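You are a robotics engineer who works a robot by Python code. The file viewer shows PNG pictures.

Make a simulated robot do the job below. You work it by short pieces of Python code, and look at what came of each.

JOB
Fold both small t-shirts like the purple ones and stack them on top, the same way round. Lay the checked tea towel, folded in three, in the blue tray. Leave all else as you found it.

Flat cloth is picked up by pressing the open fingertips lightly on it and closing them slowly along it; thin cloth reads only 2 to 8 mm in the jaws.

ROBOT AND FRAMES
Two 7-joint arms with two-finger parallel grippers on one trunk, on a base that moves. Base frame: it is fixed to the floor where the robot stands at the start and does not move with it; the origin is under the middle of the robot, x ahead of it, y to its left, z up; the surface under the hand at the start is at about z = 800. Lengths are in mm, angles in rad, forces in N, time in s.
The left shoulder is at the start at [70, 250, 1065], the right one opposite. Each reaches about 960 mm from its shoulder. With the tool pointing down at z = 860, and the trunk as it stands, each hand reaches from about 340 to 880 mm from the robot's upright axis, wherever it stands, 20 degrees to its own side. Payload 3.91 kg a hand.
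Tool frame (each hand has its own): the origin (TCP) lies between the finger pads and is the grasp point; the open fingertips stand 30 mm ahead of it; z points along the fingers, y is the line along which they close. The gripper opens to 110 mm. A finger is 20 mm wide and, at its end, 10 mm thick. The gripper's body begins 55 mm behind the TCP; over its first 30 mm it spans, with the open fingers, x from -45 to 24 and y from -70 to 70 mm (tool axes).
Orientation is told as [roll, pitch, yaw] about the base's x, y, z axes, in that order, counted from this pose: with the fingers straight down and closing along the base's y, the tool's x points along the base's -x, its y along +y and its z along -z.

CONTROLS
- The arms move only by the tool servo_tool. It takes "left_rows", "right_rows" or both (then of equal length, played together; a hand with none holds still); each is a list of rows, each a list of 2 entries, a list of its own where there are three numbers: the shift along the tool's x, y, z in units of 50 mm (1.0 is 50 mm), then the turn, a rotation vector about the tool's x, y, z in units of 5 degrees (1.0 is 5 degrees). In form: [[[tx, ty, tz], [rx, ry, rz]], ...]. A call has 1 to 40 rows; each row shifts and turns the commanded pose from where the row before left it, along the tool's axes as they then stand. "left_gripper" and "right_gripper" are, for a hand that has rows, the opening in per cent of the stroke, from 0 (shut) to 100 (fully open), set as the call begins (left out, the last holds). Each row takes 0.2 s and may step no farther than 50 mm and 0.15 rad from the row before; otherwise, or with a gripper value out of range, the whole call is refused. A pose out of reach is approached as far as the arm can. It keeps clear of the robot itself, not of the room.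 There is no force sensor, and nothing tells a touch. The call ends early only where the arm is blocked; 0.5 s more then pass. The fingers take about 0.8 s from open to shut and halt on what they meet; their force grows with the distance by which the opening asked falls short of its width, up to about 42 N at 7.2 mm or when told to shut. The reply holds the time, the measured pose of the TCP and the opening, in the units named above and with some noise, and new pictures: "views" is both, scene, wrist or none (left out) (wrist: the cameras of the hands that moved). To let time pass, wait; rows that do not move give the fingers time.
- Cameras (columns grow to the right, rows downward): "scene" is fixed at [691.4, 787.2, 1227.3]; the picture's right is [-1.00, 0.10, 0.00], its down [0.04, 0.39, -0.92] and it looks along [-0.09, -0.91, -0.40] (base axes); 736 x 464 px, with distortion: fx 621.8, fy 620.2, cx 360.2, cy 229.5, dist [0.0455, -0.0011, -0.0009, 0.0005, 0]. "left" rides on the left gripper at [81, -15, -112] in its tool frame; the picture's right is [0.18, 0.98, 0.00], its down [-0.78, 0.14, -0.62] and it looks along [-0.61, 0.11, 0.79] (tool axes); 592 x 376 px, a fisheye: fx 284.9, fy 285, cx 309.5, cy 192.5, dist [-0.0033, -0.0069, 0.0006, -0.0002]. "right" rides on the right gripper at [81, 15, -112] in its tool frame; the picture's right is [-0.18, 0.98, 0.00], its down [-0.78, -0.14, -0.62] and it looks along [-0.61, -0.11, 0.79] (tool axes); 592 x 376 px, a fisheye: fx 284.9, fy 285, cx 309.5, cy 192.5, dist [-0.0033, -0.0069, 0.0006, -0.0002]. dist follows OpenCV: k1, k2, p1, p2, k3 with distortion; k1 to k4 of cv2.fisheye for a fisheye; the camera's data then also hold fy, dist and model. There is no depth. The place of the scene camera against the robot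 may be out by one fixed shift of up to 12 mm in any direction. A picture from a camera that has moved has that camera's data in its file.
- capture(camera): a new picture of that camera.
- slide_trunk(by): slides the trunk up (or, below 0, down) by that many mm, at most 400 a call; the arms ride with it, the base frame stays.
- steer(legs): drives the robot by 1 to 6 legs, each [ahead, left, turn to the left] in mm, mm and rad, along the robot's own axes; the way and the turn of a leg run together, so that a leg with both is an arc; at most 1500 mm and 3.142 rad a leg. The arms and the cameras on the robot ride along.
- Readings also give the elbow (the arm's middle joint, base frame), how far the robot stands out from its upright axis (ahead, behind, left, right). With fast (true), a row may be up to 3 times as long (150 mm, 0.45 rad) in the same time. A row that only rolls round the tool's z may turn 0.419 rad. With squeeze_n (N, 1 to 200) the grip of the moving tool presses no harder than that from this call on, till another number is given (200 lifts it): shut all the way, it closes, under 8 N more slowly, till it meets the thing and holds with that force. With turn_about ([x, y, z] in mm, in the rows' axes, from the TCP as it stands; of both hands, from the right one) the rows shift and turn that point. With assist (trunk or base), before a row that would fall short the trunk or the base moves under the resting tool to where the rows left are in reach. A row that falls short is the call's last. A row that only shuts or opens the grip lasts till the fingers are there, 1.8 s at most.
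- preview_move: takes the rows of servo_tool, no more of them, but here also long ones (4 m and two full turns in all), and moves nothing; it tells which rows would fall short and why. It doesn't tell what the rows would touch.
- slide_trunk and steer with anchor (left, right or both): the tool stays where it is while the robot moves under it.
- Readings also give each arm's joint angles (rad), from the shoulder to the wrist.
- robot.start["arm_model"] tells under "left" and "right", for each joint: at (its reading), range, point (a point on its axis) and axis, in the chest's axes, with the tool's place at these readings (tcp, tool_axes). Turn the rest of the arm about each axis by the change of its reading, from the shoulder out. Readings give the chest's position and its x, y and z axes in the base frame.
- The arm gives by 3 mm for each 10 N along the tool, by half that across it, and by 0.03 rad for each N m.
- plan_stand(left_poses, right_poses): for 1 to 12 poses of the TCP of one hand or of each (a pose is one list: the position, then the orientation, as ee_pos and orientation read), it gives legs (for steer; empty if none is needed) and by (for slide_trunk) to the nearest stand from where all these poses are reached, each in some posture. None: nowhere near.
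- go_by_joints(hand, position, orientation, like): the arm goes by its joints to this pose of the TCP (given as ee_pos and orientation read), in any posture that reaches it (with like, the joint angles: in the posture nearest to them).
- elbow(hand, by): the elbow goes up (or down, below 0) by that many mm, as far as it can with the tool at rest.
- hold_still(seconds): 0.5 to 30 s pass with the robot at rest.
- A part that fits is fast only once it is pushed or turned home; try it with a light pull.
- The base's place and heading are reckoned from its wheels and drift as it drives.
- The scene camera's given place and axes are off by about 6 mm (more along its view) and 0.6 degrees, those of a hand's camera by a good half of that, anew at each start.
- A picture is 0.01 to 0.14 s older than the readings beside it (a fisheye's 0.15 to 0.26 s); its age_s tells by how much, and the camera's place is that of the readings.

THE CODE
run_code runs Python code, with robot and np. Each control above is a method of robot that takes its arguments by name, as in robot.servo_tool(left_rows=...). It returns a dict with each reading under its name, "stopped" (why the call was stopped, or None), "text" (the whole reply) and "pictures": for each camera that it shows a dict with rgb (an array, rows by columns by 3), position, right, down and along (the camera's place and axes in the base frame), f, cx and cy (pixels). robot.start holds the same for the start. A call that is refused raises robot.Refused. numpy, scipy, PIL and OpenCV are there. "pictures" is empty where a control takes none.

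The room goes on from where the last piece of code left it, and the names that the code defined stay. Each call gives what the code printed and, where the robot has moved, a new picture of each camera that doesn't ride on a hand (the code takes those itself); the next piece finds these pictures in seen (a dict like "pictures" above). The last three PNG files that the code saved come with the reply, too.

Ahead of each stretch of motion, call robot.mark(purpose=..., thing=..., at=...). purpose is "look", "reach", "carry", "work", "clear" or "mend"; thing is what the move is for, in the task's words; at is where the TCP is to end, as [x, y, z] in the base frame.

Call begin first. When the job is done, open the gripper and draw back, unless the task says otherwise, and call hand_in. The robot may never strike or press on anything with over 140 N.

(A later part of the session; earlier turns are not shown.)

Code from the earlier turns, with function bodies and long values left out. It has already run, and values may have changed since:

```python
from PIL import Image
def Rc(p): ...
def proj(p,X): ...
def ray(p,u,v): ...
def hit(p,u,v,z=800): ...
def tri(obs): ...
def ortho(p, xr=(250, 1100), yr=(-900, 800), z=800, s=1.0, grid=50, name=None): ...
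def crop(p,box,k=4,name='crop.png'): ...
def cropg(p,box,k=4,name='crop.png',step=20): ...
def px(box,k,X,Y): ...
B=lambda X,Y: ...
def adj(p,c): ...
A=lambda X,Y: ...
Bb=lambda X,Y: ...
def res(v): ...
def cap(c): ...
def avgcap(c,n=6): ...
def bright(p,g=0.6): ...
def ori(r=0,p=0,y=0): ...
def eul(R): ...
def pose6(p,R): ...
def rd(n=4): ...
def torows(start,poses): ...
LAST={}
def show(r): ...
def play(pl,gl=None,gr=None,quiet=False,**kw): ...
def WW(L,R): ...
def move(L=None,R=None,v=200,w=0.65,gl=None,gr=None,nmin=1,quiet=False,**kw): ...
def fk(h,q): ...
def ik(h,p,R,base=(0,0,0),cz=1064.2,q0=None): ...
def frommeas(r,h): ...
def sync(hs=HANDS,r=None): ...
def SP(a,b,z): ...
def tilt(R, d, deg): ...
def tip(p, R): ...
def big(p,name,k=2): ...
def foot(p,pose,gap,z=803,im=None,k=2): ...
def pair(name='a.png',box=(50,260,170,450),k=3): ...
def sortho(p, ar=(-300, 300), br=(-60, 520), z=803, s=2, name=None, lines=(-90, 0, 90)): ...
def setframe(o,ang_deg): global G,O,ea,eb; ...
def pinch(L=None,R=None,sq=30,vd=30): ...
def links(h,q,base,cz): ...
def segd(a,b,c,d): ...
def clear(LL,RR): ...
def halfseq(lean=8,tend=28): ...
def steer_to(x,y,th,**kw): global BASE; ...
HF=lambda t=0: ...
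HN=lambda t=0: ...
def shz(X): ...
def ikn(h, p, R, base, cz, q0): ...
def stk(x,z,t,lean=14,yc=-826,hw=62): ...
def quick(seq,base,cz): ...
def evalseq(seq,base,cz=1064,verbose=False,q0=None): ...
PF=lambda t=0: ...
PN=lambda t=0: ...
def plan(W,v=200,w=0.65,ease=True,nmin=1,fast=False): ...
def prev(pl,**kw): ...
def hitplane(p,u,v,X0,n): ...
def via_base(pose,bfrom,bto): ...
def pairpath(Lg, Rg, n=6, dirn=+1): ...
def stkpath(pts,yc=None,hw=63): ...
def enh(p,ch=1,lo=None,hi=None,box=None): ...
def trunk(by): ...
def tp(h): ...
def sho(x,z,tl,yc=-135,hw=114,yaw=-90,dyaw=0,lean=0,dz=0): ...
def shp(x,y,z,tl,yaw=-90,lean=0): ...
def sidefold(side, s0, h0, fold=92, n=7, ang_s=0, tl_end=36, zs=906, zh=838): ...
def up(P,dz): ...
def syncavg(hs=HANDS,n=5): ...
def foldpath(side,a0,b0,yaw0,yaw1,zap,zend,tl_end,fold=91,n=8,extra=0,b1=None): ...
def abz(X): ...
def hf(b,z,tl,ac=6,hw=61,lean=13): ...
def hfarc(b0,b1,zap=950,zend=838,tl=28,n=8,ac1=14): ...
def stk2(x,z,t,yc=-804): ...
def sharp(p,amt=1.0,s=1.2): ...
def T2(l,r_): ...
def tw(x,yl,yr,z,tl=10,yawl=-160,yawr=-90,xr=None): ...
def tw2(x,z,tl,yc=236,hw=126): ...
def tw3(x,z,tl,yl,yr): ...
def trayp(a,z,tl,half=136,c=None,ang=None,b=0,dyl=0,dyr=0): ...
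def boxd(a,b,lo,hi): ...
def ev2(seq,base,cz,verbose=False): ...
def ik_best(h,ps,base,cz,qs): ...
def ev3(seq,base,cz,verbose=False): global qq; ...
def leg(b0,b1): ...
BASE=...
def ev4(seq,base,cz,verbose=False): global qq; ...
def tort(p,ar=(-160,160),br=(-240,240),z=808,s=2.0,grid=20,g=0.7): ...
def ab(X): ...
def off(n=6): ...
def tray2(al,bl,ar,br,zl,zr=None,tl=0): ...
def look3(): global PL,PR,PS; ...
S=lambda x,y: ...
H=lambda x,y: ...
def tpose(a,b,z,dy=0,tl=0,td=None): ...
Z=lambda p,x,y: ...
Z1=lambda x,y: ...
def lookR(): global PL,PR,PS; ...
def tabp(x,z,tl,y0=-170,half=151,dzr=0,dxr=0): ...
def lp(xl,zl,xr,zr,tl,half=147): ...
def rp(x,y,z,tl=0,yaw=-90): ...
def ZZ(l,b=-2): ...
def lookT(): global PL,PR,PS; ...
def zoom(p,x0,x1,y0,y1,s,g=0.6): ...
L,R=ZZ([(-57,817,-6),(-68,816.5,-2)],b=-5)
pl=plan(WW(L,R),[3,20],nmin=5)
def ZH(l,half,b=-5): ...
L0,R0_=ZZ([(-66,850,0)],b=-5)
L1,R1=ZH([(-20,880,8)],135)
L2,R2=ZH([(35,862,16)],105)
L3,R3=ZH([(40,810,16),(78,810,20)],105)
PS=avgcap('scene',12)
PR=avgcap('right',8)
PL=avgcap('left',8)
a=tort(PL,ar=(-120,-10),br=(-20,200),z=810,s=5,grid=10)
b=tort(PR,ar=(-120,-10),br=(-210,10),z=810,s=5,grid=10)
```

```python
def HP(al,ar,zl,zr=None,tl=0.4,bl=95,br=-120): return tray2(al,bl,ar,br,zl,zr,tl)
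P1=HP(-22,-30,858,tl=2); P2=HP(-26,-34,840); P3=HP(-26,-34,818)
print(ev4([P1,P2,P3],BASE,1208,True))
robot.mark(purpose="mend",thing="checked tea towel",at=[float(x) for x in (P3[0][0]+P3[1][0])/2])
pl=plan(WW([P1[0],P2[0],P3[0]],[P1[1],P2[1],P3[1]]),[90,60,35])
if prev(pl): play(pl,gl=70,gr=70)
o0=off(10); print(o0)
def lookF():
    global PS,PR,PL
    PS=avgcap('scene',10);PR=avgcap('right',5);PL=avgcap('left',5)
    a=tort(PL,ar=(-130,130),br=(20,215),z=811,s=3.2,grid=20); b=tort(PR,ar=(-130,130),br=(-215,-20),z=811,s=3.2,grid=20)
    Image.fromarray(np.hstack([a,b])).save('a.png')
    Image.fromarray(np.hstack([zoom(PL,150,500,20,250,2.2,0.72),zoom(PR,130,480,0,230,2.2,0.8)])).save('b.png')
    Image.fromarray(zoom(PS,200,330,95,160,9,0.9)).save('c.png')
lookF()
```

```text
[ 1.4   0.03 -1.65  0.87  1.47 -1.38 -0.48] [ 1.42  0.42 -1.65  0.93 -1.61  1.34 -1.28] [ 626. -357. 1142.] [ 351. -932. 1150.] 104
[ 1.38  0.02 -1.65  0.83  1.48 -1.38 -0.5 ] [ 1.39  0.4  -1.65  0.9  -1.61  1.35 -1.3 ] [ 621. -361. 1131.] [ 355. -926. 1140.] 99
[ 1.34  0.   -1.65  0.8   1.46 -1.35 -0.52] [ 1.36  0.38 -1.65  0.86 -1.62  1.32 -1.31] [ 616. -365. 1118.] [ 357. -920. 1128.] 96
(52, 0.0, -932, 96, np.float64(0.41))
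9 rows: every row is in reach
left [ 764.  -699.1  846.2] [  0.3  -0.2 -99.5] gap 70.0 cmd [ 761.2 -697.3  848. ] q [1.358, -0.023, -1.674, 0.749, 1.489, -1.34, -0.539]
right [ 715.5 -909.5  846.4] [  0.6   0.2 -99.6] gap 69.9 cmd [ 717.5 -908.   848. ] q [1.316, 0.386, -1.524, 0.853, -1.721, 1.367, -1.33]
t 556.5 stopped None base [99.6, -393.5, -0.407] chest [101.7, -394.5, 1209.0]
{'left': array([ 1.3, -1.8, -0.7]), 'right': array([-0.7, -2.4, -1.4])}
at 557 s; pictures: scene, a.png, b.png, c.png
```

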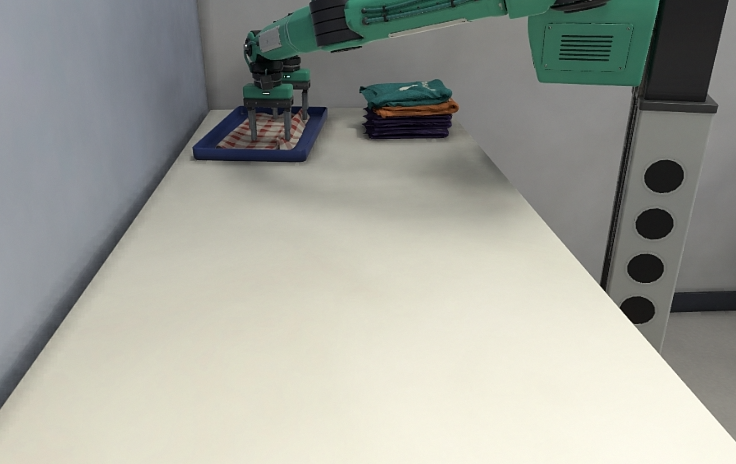

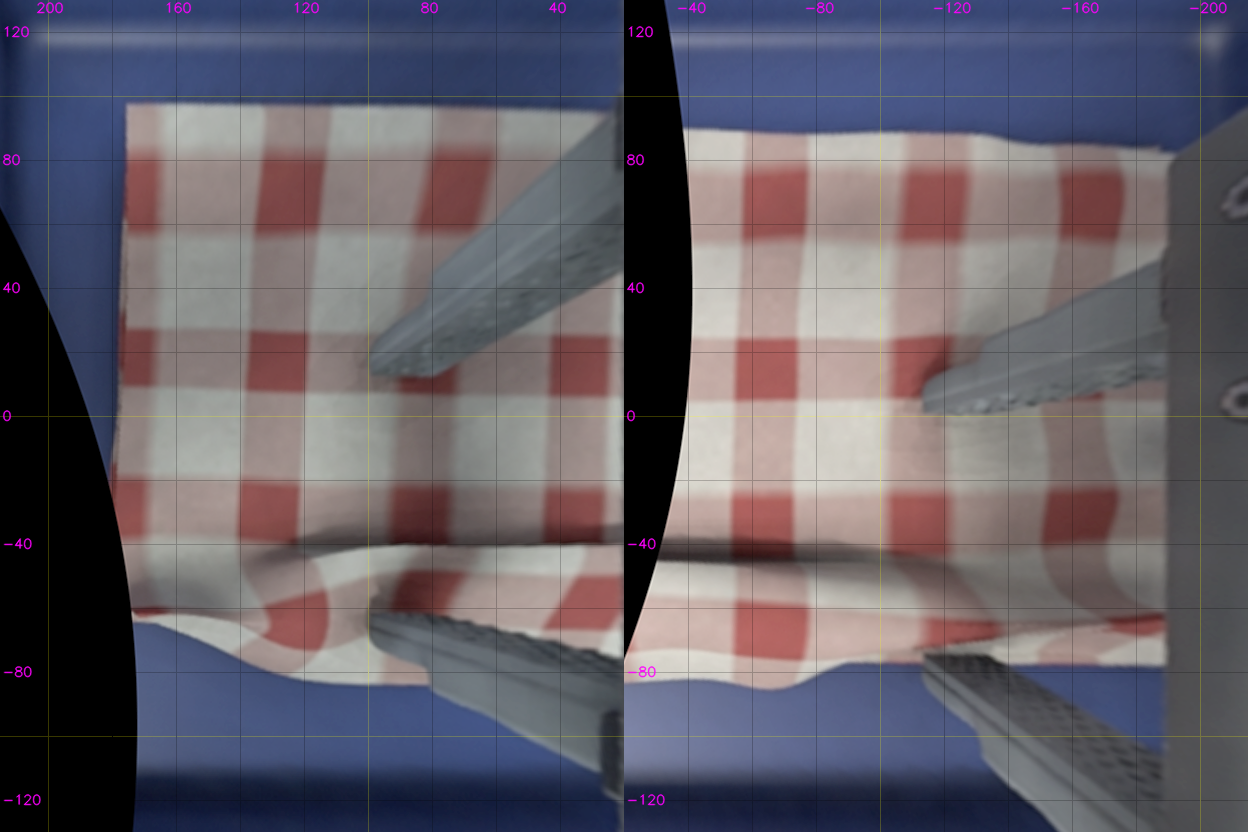

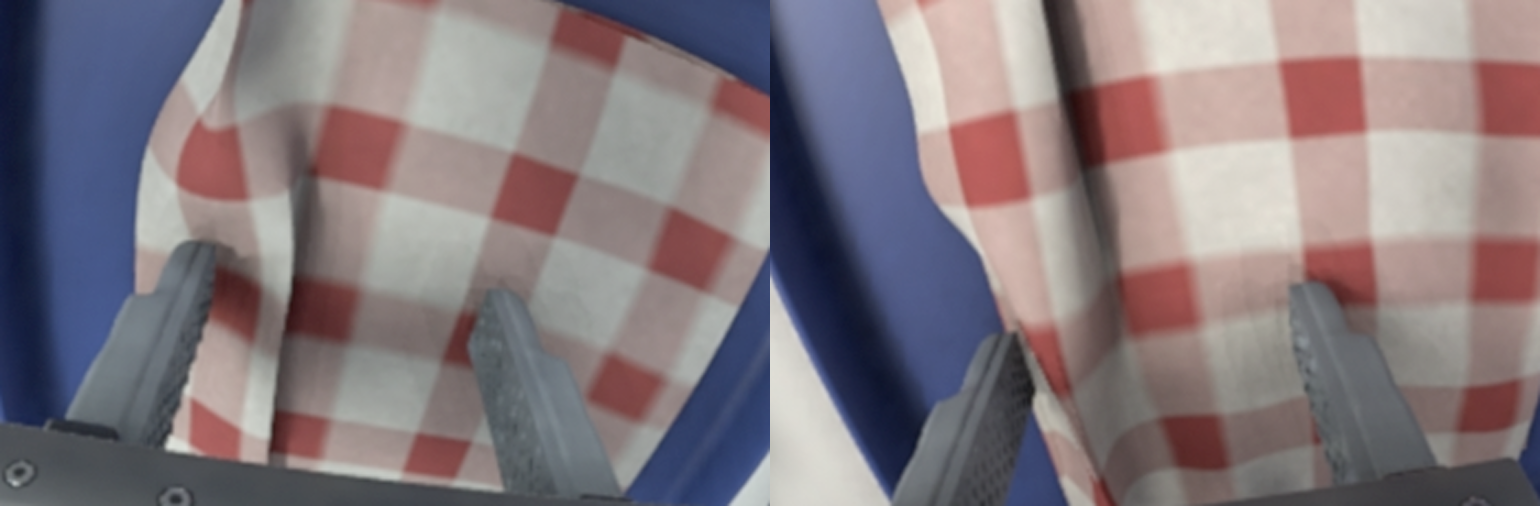

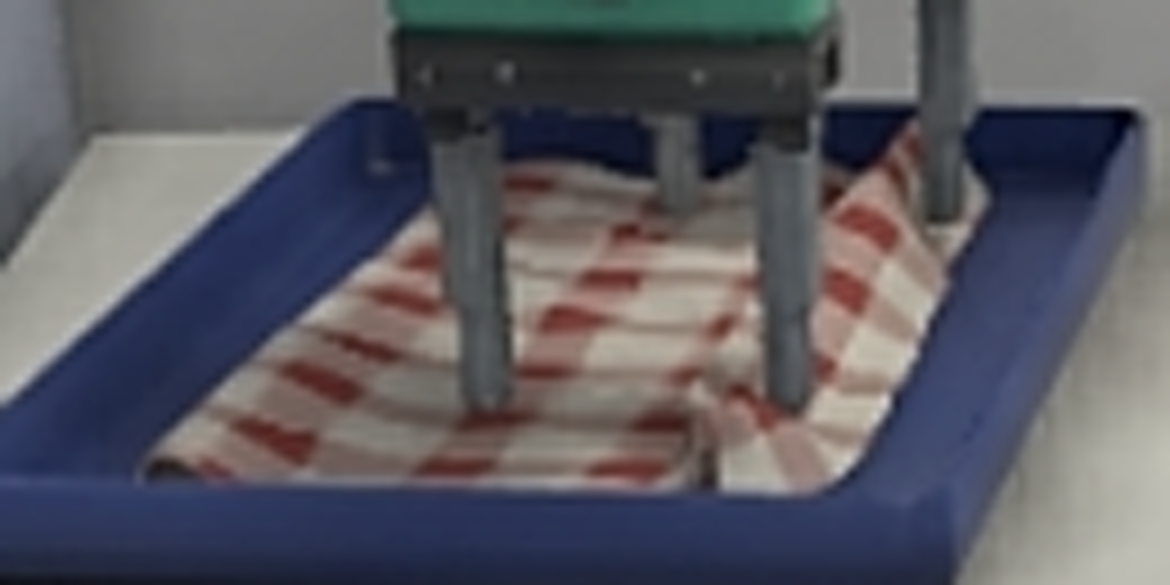

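```python
for z in (813.5,810.5):
    P=HP(-26,-30,z); play(plan(WW([P[0]],[P[1]]),15),quiet=True)
    o=off(12); print(z,o, np.round(np.degrees(LAST['r']['left_orientation']),1),np.round(np.degrees(LAST['r']['right_orientation']),1))
    if min(o['left'][2],o['right'][2])>2: break
lookF()
```

```text
813.5 {'left': array([-0.1, -0.9, -2.1]), 'right': array([ 0.3,  0.3, -1.9])} [  0.3  -0.1 -99.4] [  0.6   0.2 -99.6]
810.5 {'left': array([ 1.5, -1.2, -1.6]), 'right': array([ 1. , -1.2, -0.7])} [  0.3  -0.1 -99.4] [  0.6   0.2 -99.6]
at 558 s; pictures: scene, a.png, b.png, c.png
```

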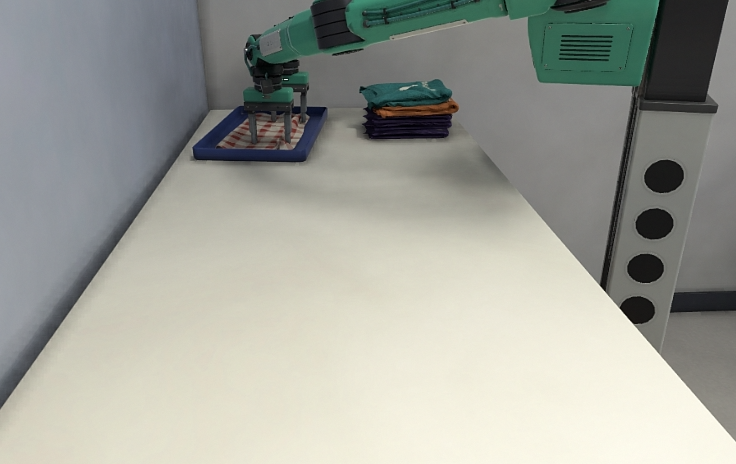

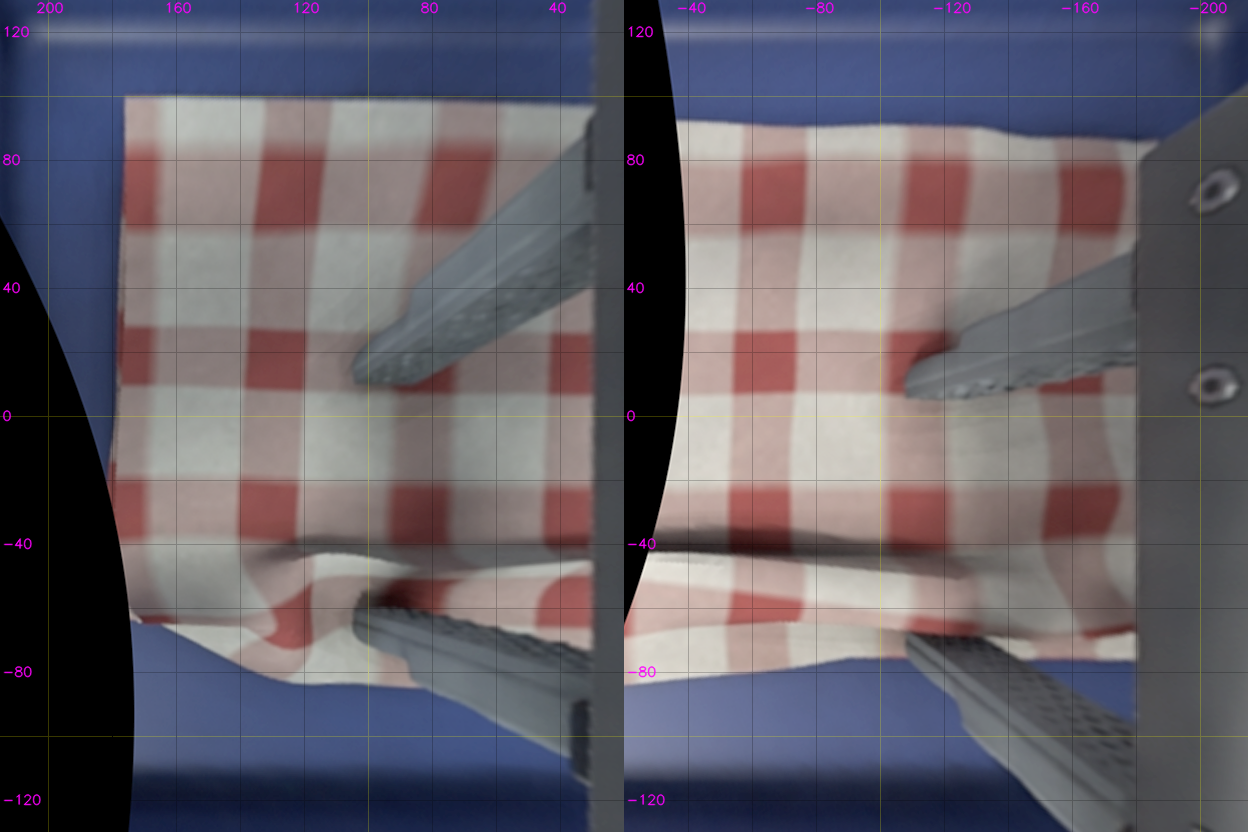

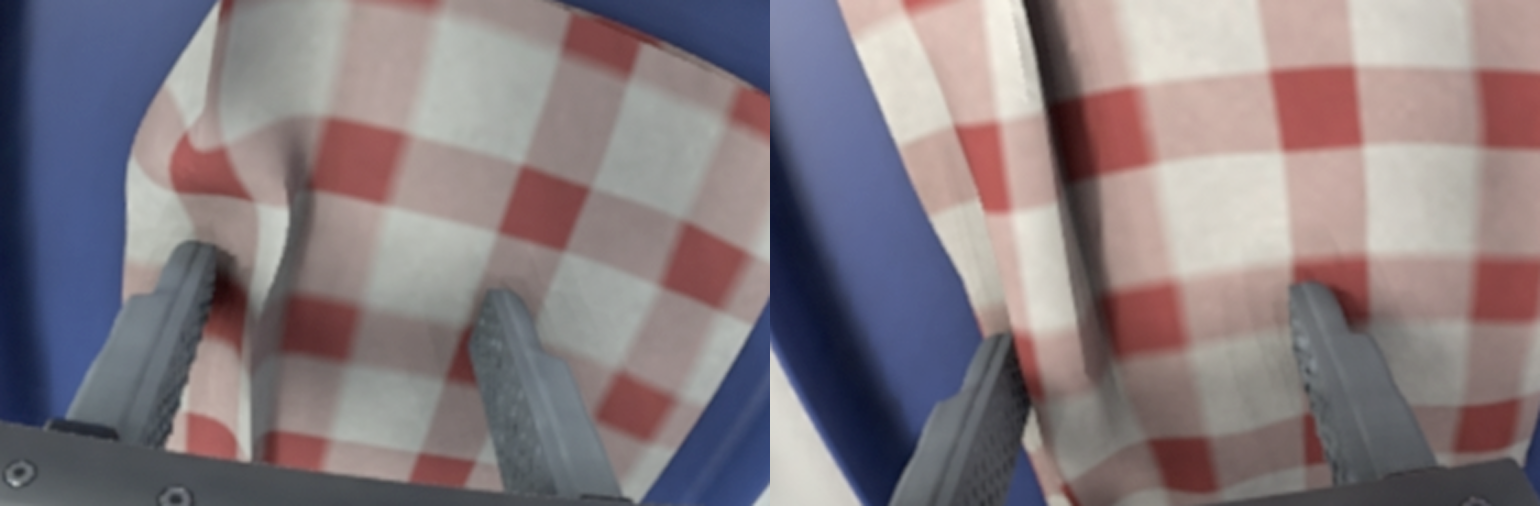

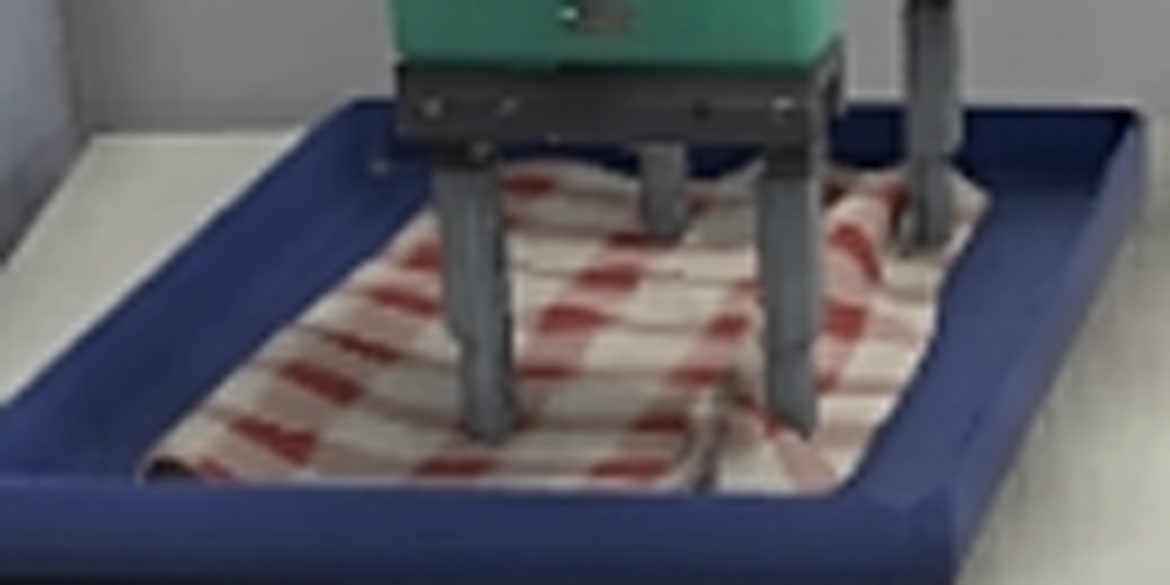

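```python
P=HP(-26,-30,808.3); play(plan(WW([P[0]],[P[1]]),15),quiet=True)
print(off(12), np.round(np.degrees(LAST['r']['left_orientation']),1),np.round(np.degrees(LAST['r']['right_orientation']),1))
P=HP(-23,-27,808.3)
play(plan(WW([P[0]],[P[1]]),15),gl=86,gr=86)
print(off(12))
lookF()
```

```text
{'left': array([ 1.7, -1.9,  0.1]), 'right': array([0.3, 0.9, 1. ])} [  0.3  -0.2 -99.4] [  0.6   0.2 -99.6]
left [ 764.6 -698.7  836. ] [  0.3  -0.1 -99.4] gap 86.1 cmd [ 764.2 -697.8  838.3] q [1.344, -0.035, -1.67, 0.717, 1.482, -1.332, -0.557]
right [ 724.7 -909.3  837.3] [  0.5   0.3 -99.6] gap 85.9 cmd [ 724.4 -909.1  838.3] q [1.306, 0.349, -1.522, 0.784, -1.719, 1.353, -1.361]
t 559.5 stopped None base [99.6, -393.5, -0.407] chest [101.5, -394.3, 1209.0]
{'left': array([ 0.7, -0.8, -0.6]), 'right': array([-0.7,  0.4, -0.9])}
at 560 s; pictures: scene, a.png, b.png, c.png
```

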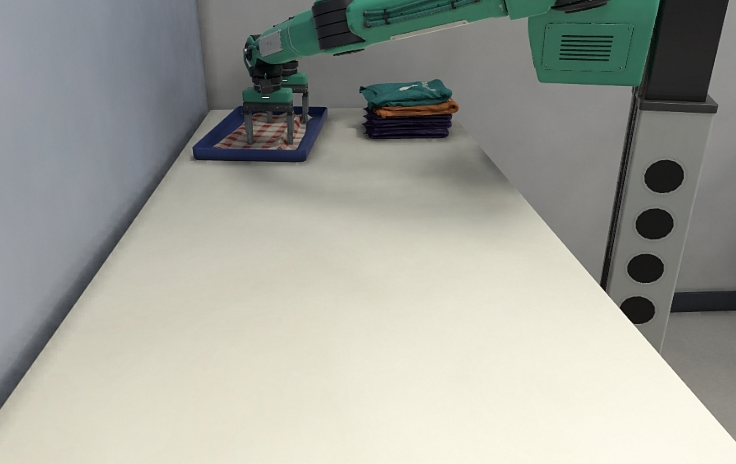

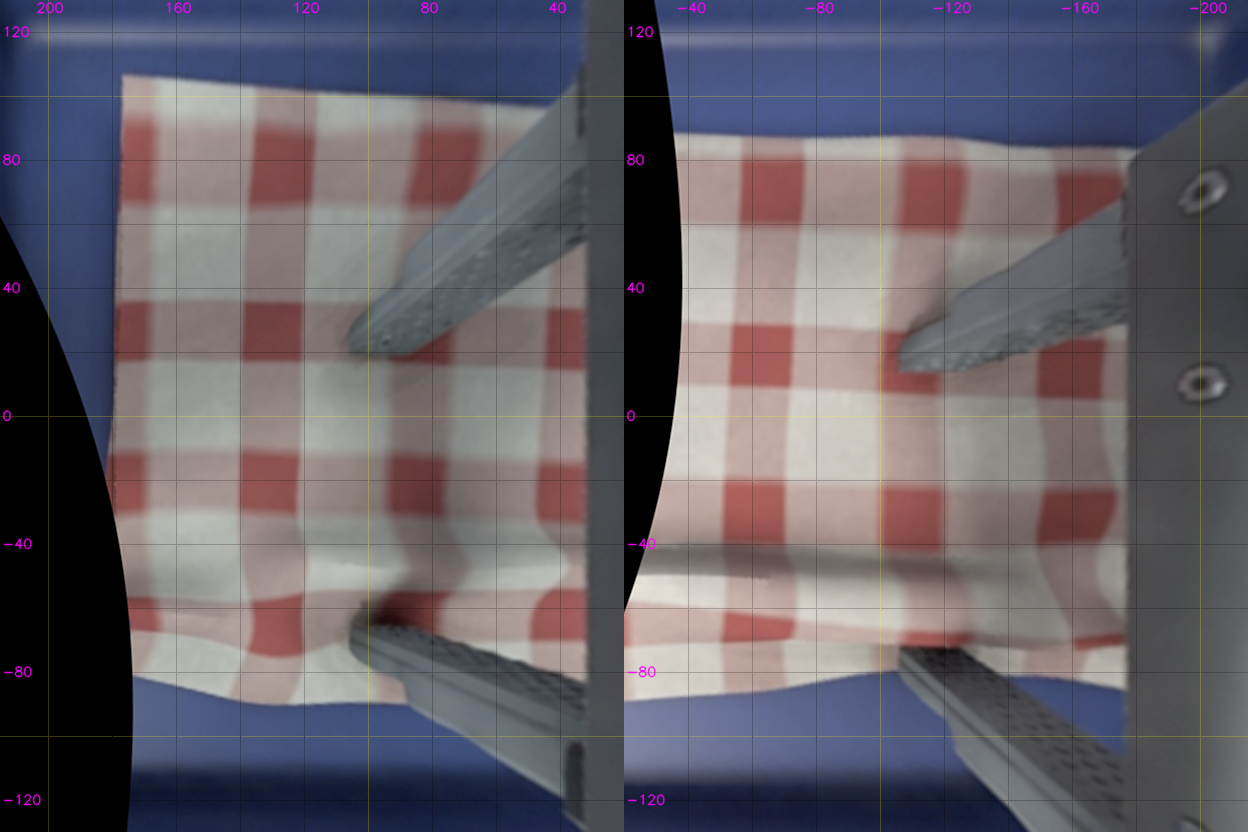

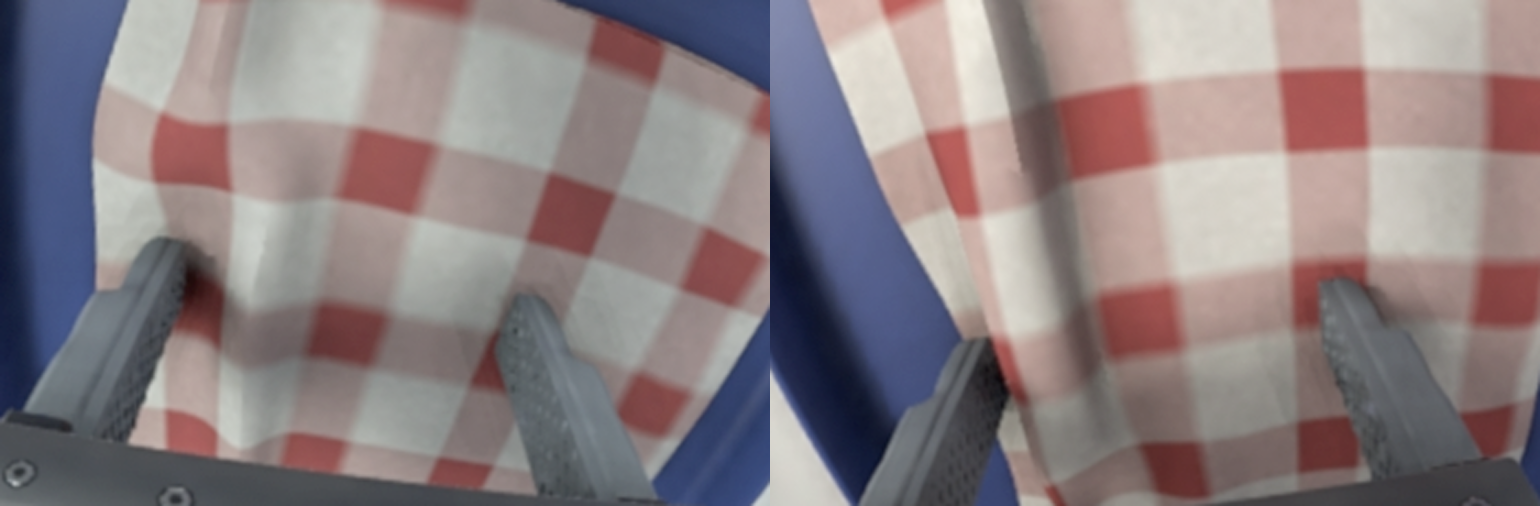

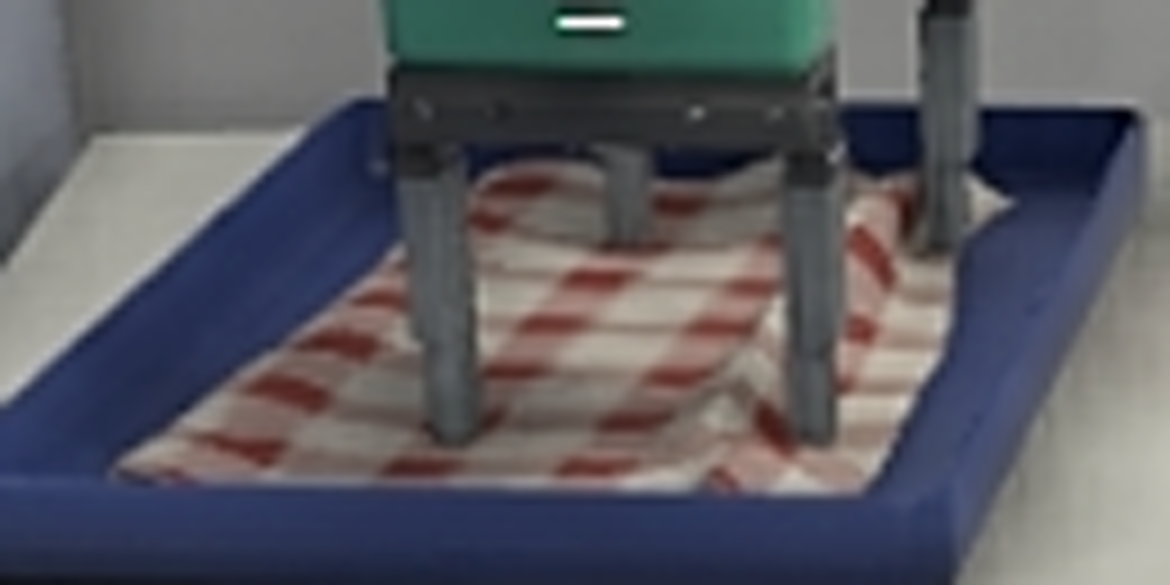

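```python
Lp=tpose(-23,95,808.3,tl=0.4); Rp=tpose(-27,-120,806.6,tl=-0.4)
play(plan(WW([Lp],[Rp]),15),quiet=True); print(off(10))
Lp=tpose(-27,95,808.3,tl=0.4); Rp=tpose(-24,-120,806.6,tl=-0.4)
play(plan(WW([Lp],[Rp]),15),gl=93,gr=106)
print(off(10))
lookF()
```

```text
{'left': array([ 0.8, -0.5, -0.5]), 'right': array([ 1.6, -0.3,  0.2])}
left [ 760.8 -698.9  836.3] [  0.4  -0.1 -99.4] gap 93.3 cmd [ 760.2 -697.1  838.3] q [1.344, -0.026, -1.672, 0.744, 1.477, -1.332, -0.541]
right [ 729.4 -910.8  836.1] [  0.1  -0.1 -99.4] gap 106.0 cmd [ 727.8 -909.7  836.6] q [1.309, 0.321, -1.524, 0.733, -1.716, 1.36, -1.389]
t 560.9 stopped None base [99.6, -393.5, -0.407] chest [100.7, -394.3, 1208.4]
{'left': array([-0.1, -1.5, -0.4]), 'right': array([ 1.4,  0.7, -0.3])}
at 561 s; pictures: scene, a.png, b.png, c.png
```

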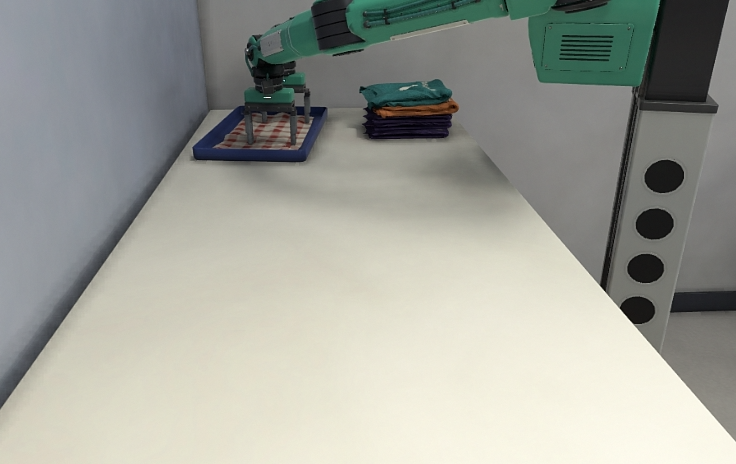

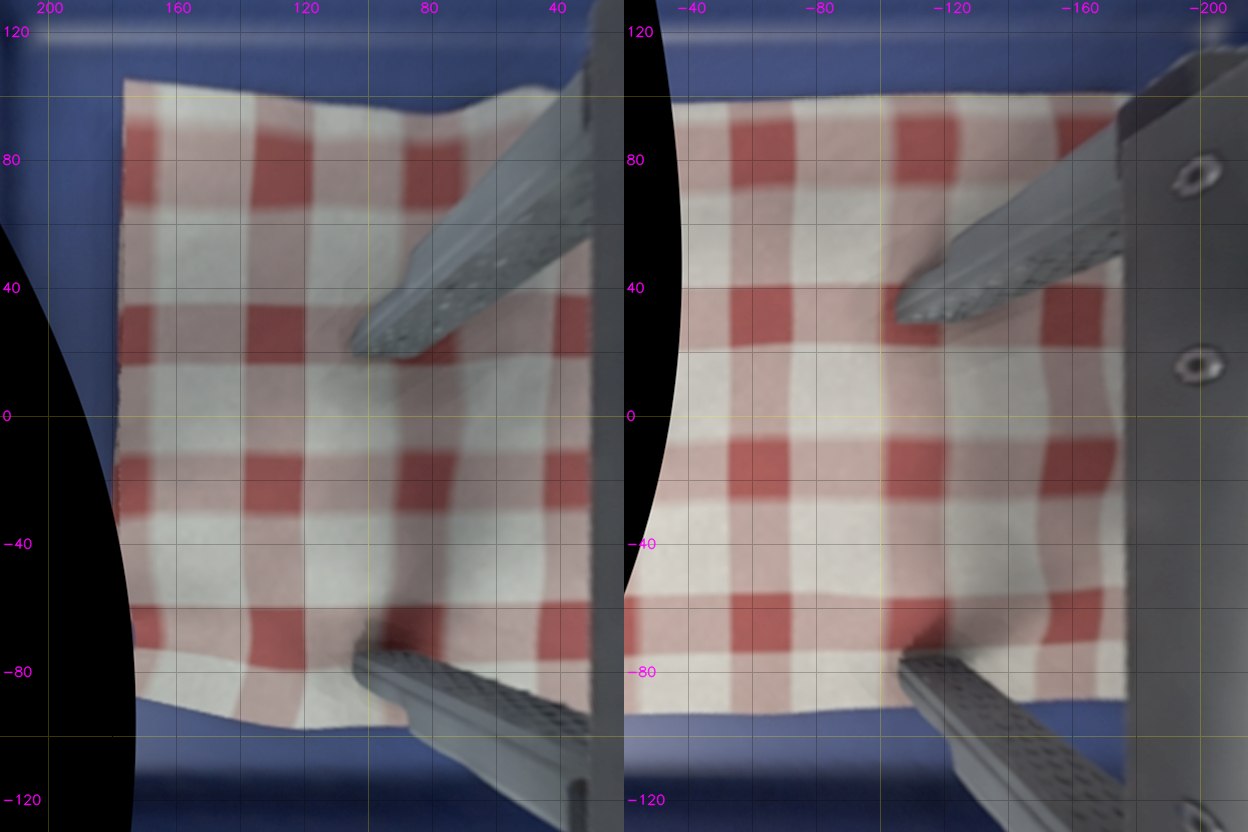

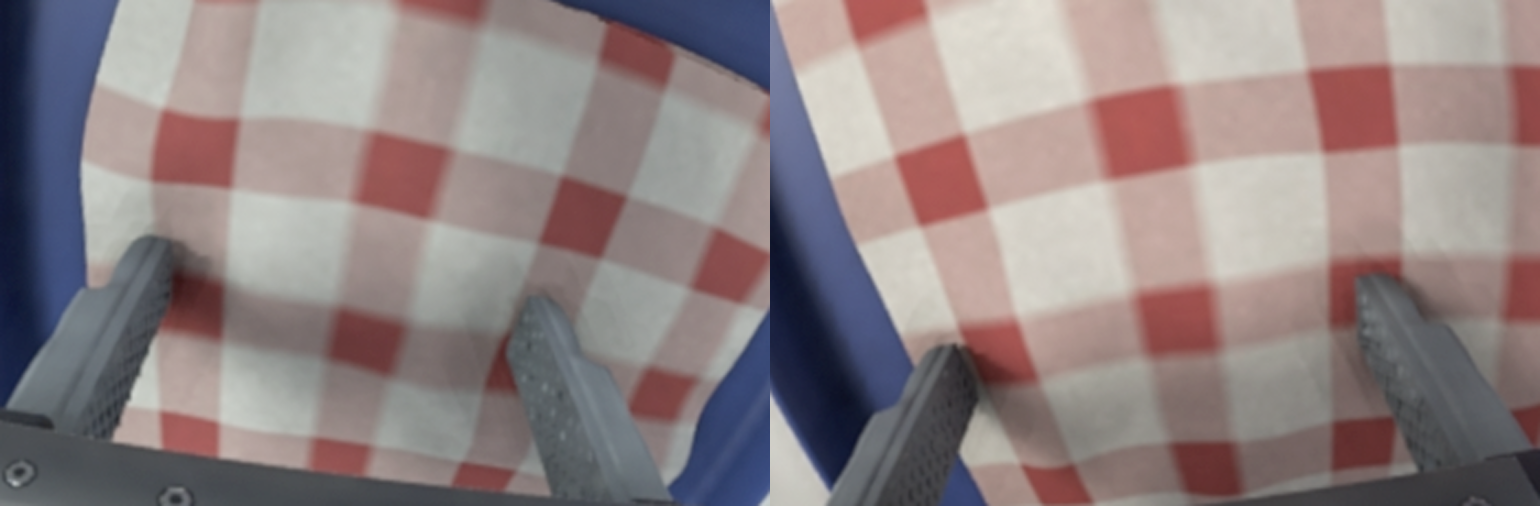

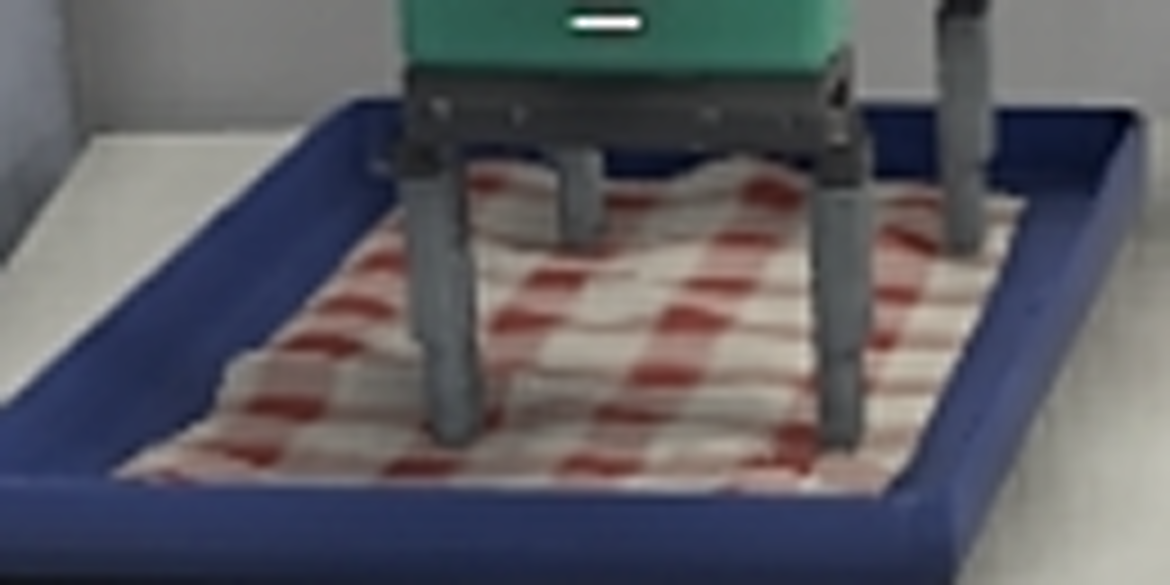

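```python
La=tpose(-27,95,850,tl=0.4); Ra=tpose(-24,-120,850,tl=0)
Lb=tpose(-60,110,1030,tl=6); Rb_=tpose(-60,-170,1030,tl=6)
print(ev4([(La,Ra),(Lb,Rb_)],BASE,1208,True))
robot.mark(purpose="clear",thing="checked tea towel",at=[float(x) for x in (Lb[0]+Rb_[0])/2])
pl=plan(WW([La,Lb],[Ra,Rb_]),[70,200])
if prev(pl): play(pl)
PS=avgcap('scene',12);PR=avgcap('right',6);PL=avgcap('left',6)
a=tort(PL,ar=(-150,150),br=(-240,240),z=809,s=2.0); b=tort(PR,ar=(-150,150),br=(-240,240),z=809,s=2.0)
Image.fromarray(np.vstack([a,b])).save('a.png')
Image.fromarray(np.clip((np.hstack([PL['rgb'],PR['rgb']])/255.)**0.7*280,0,255).astype(np.uint8)).save('b.png')
Image.fromarray(zoom(PS,185,475,70,170,5,0.9)).save('c.png')
```

```text
[ 1.39  0.03 -1.65  0.85  1.49 -1.39 -0.49] [ 1.38  0.37 -1.6   0.83 -1.64  1.39 -1.33] [ 624. -358. 1137.] [ 363. -916. 1138.] 112
[ 1.57  0.17 -1.47  1.23  1.44 -1.64 -0.28] [ 1.57  0.62 -1.47  1.18 -1.64  1.57 -1.25] [ 649. -309. 1213.] [ 294. -985. 1212.] 112
(53, 0.0, -985, 112, np.float64(0.37))
10 rows: every row is in reach
left [ 726.2 -676.4 1060.4] [  6.2  -0.3 -99.4] gap 93.3 cmd [ 727.3 -676.4 1059.8] q [1.669, 0.159, -1.609, 1.215, 1.562, -1.548, -0.276]
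right [ 678.8 -956.1 1058.7] [  5.8   0.2 -99.5] gap 106.1 cmd [ 680.6 -952.4 1059.8] q [1.571, 0.62, -1.438, 1.162, -1.655, 1.588, -1.271]
t 563.4 stopped None base [99.6, -393.5, -0.407] chest [101.0, -395.3, 1206.6]
at 563 s; pictures: scene, a.png, b.png, c.png
```

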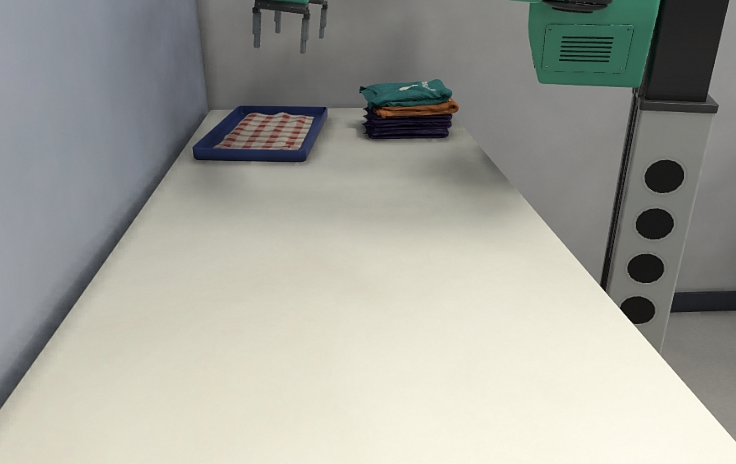

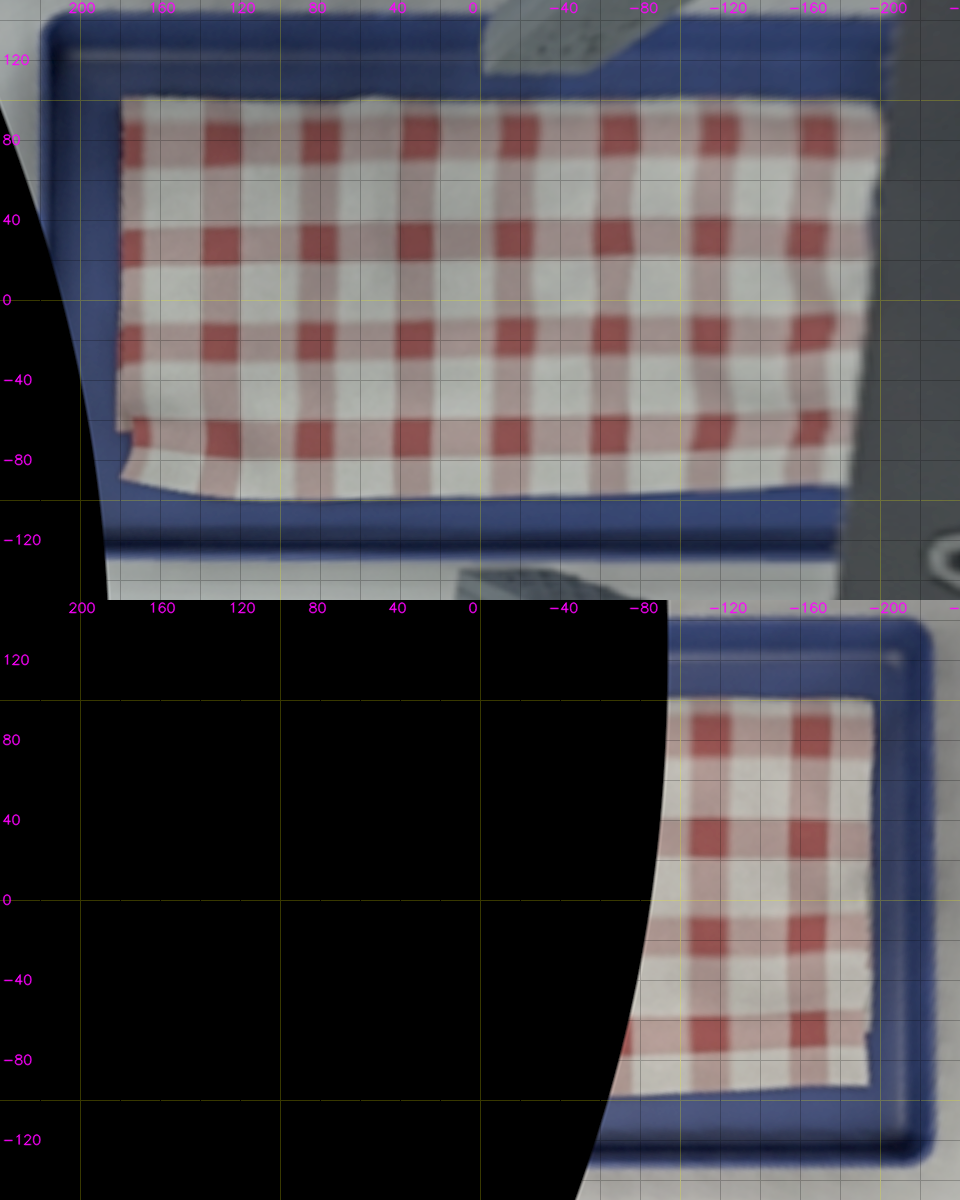

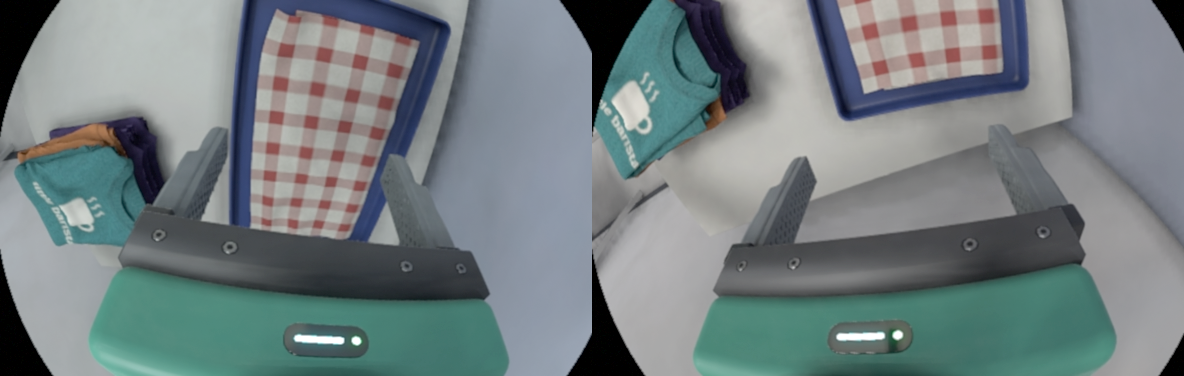

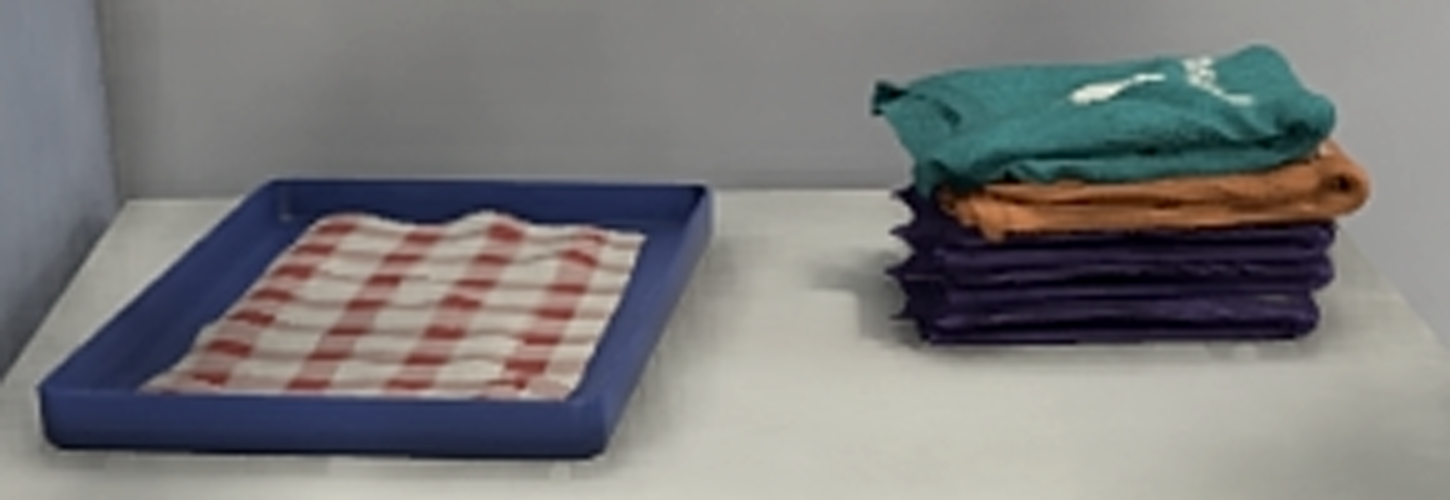

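```python
S0=robot.start['pictures']['scene']; PS=avgcap('scene',12)
g=lambda p:np.clip((p['rgb']/255.)**0.85*275,0,255).astype(np.uint8)
Image.fromarray(np.vstack([g(S0),g(PS)])).save('a.png')
Image.fromarray(np.vstack([zoom(S0,185,475,70,170,5,0.9),zoom(PS,185,475,70,170,5,0.9)])).save('c.png')
PL=avgcap('left',6);PR=avgcap('right',6)
Image.fromarray(np.hstack([zoom(PL,0,190,100,270,4,0.75),zoom(PR,0,190,10,180,4,0.75)])).save('b.png')
```

```text
at 563 s; pictures: a.png, c.png, b.png
```

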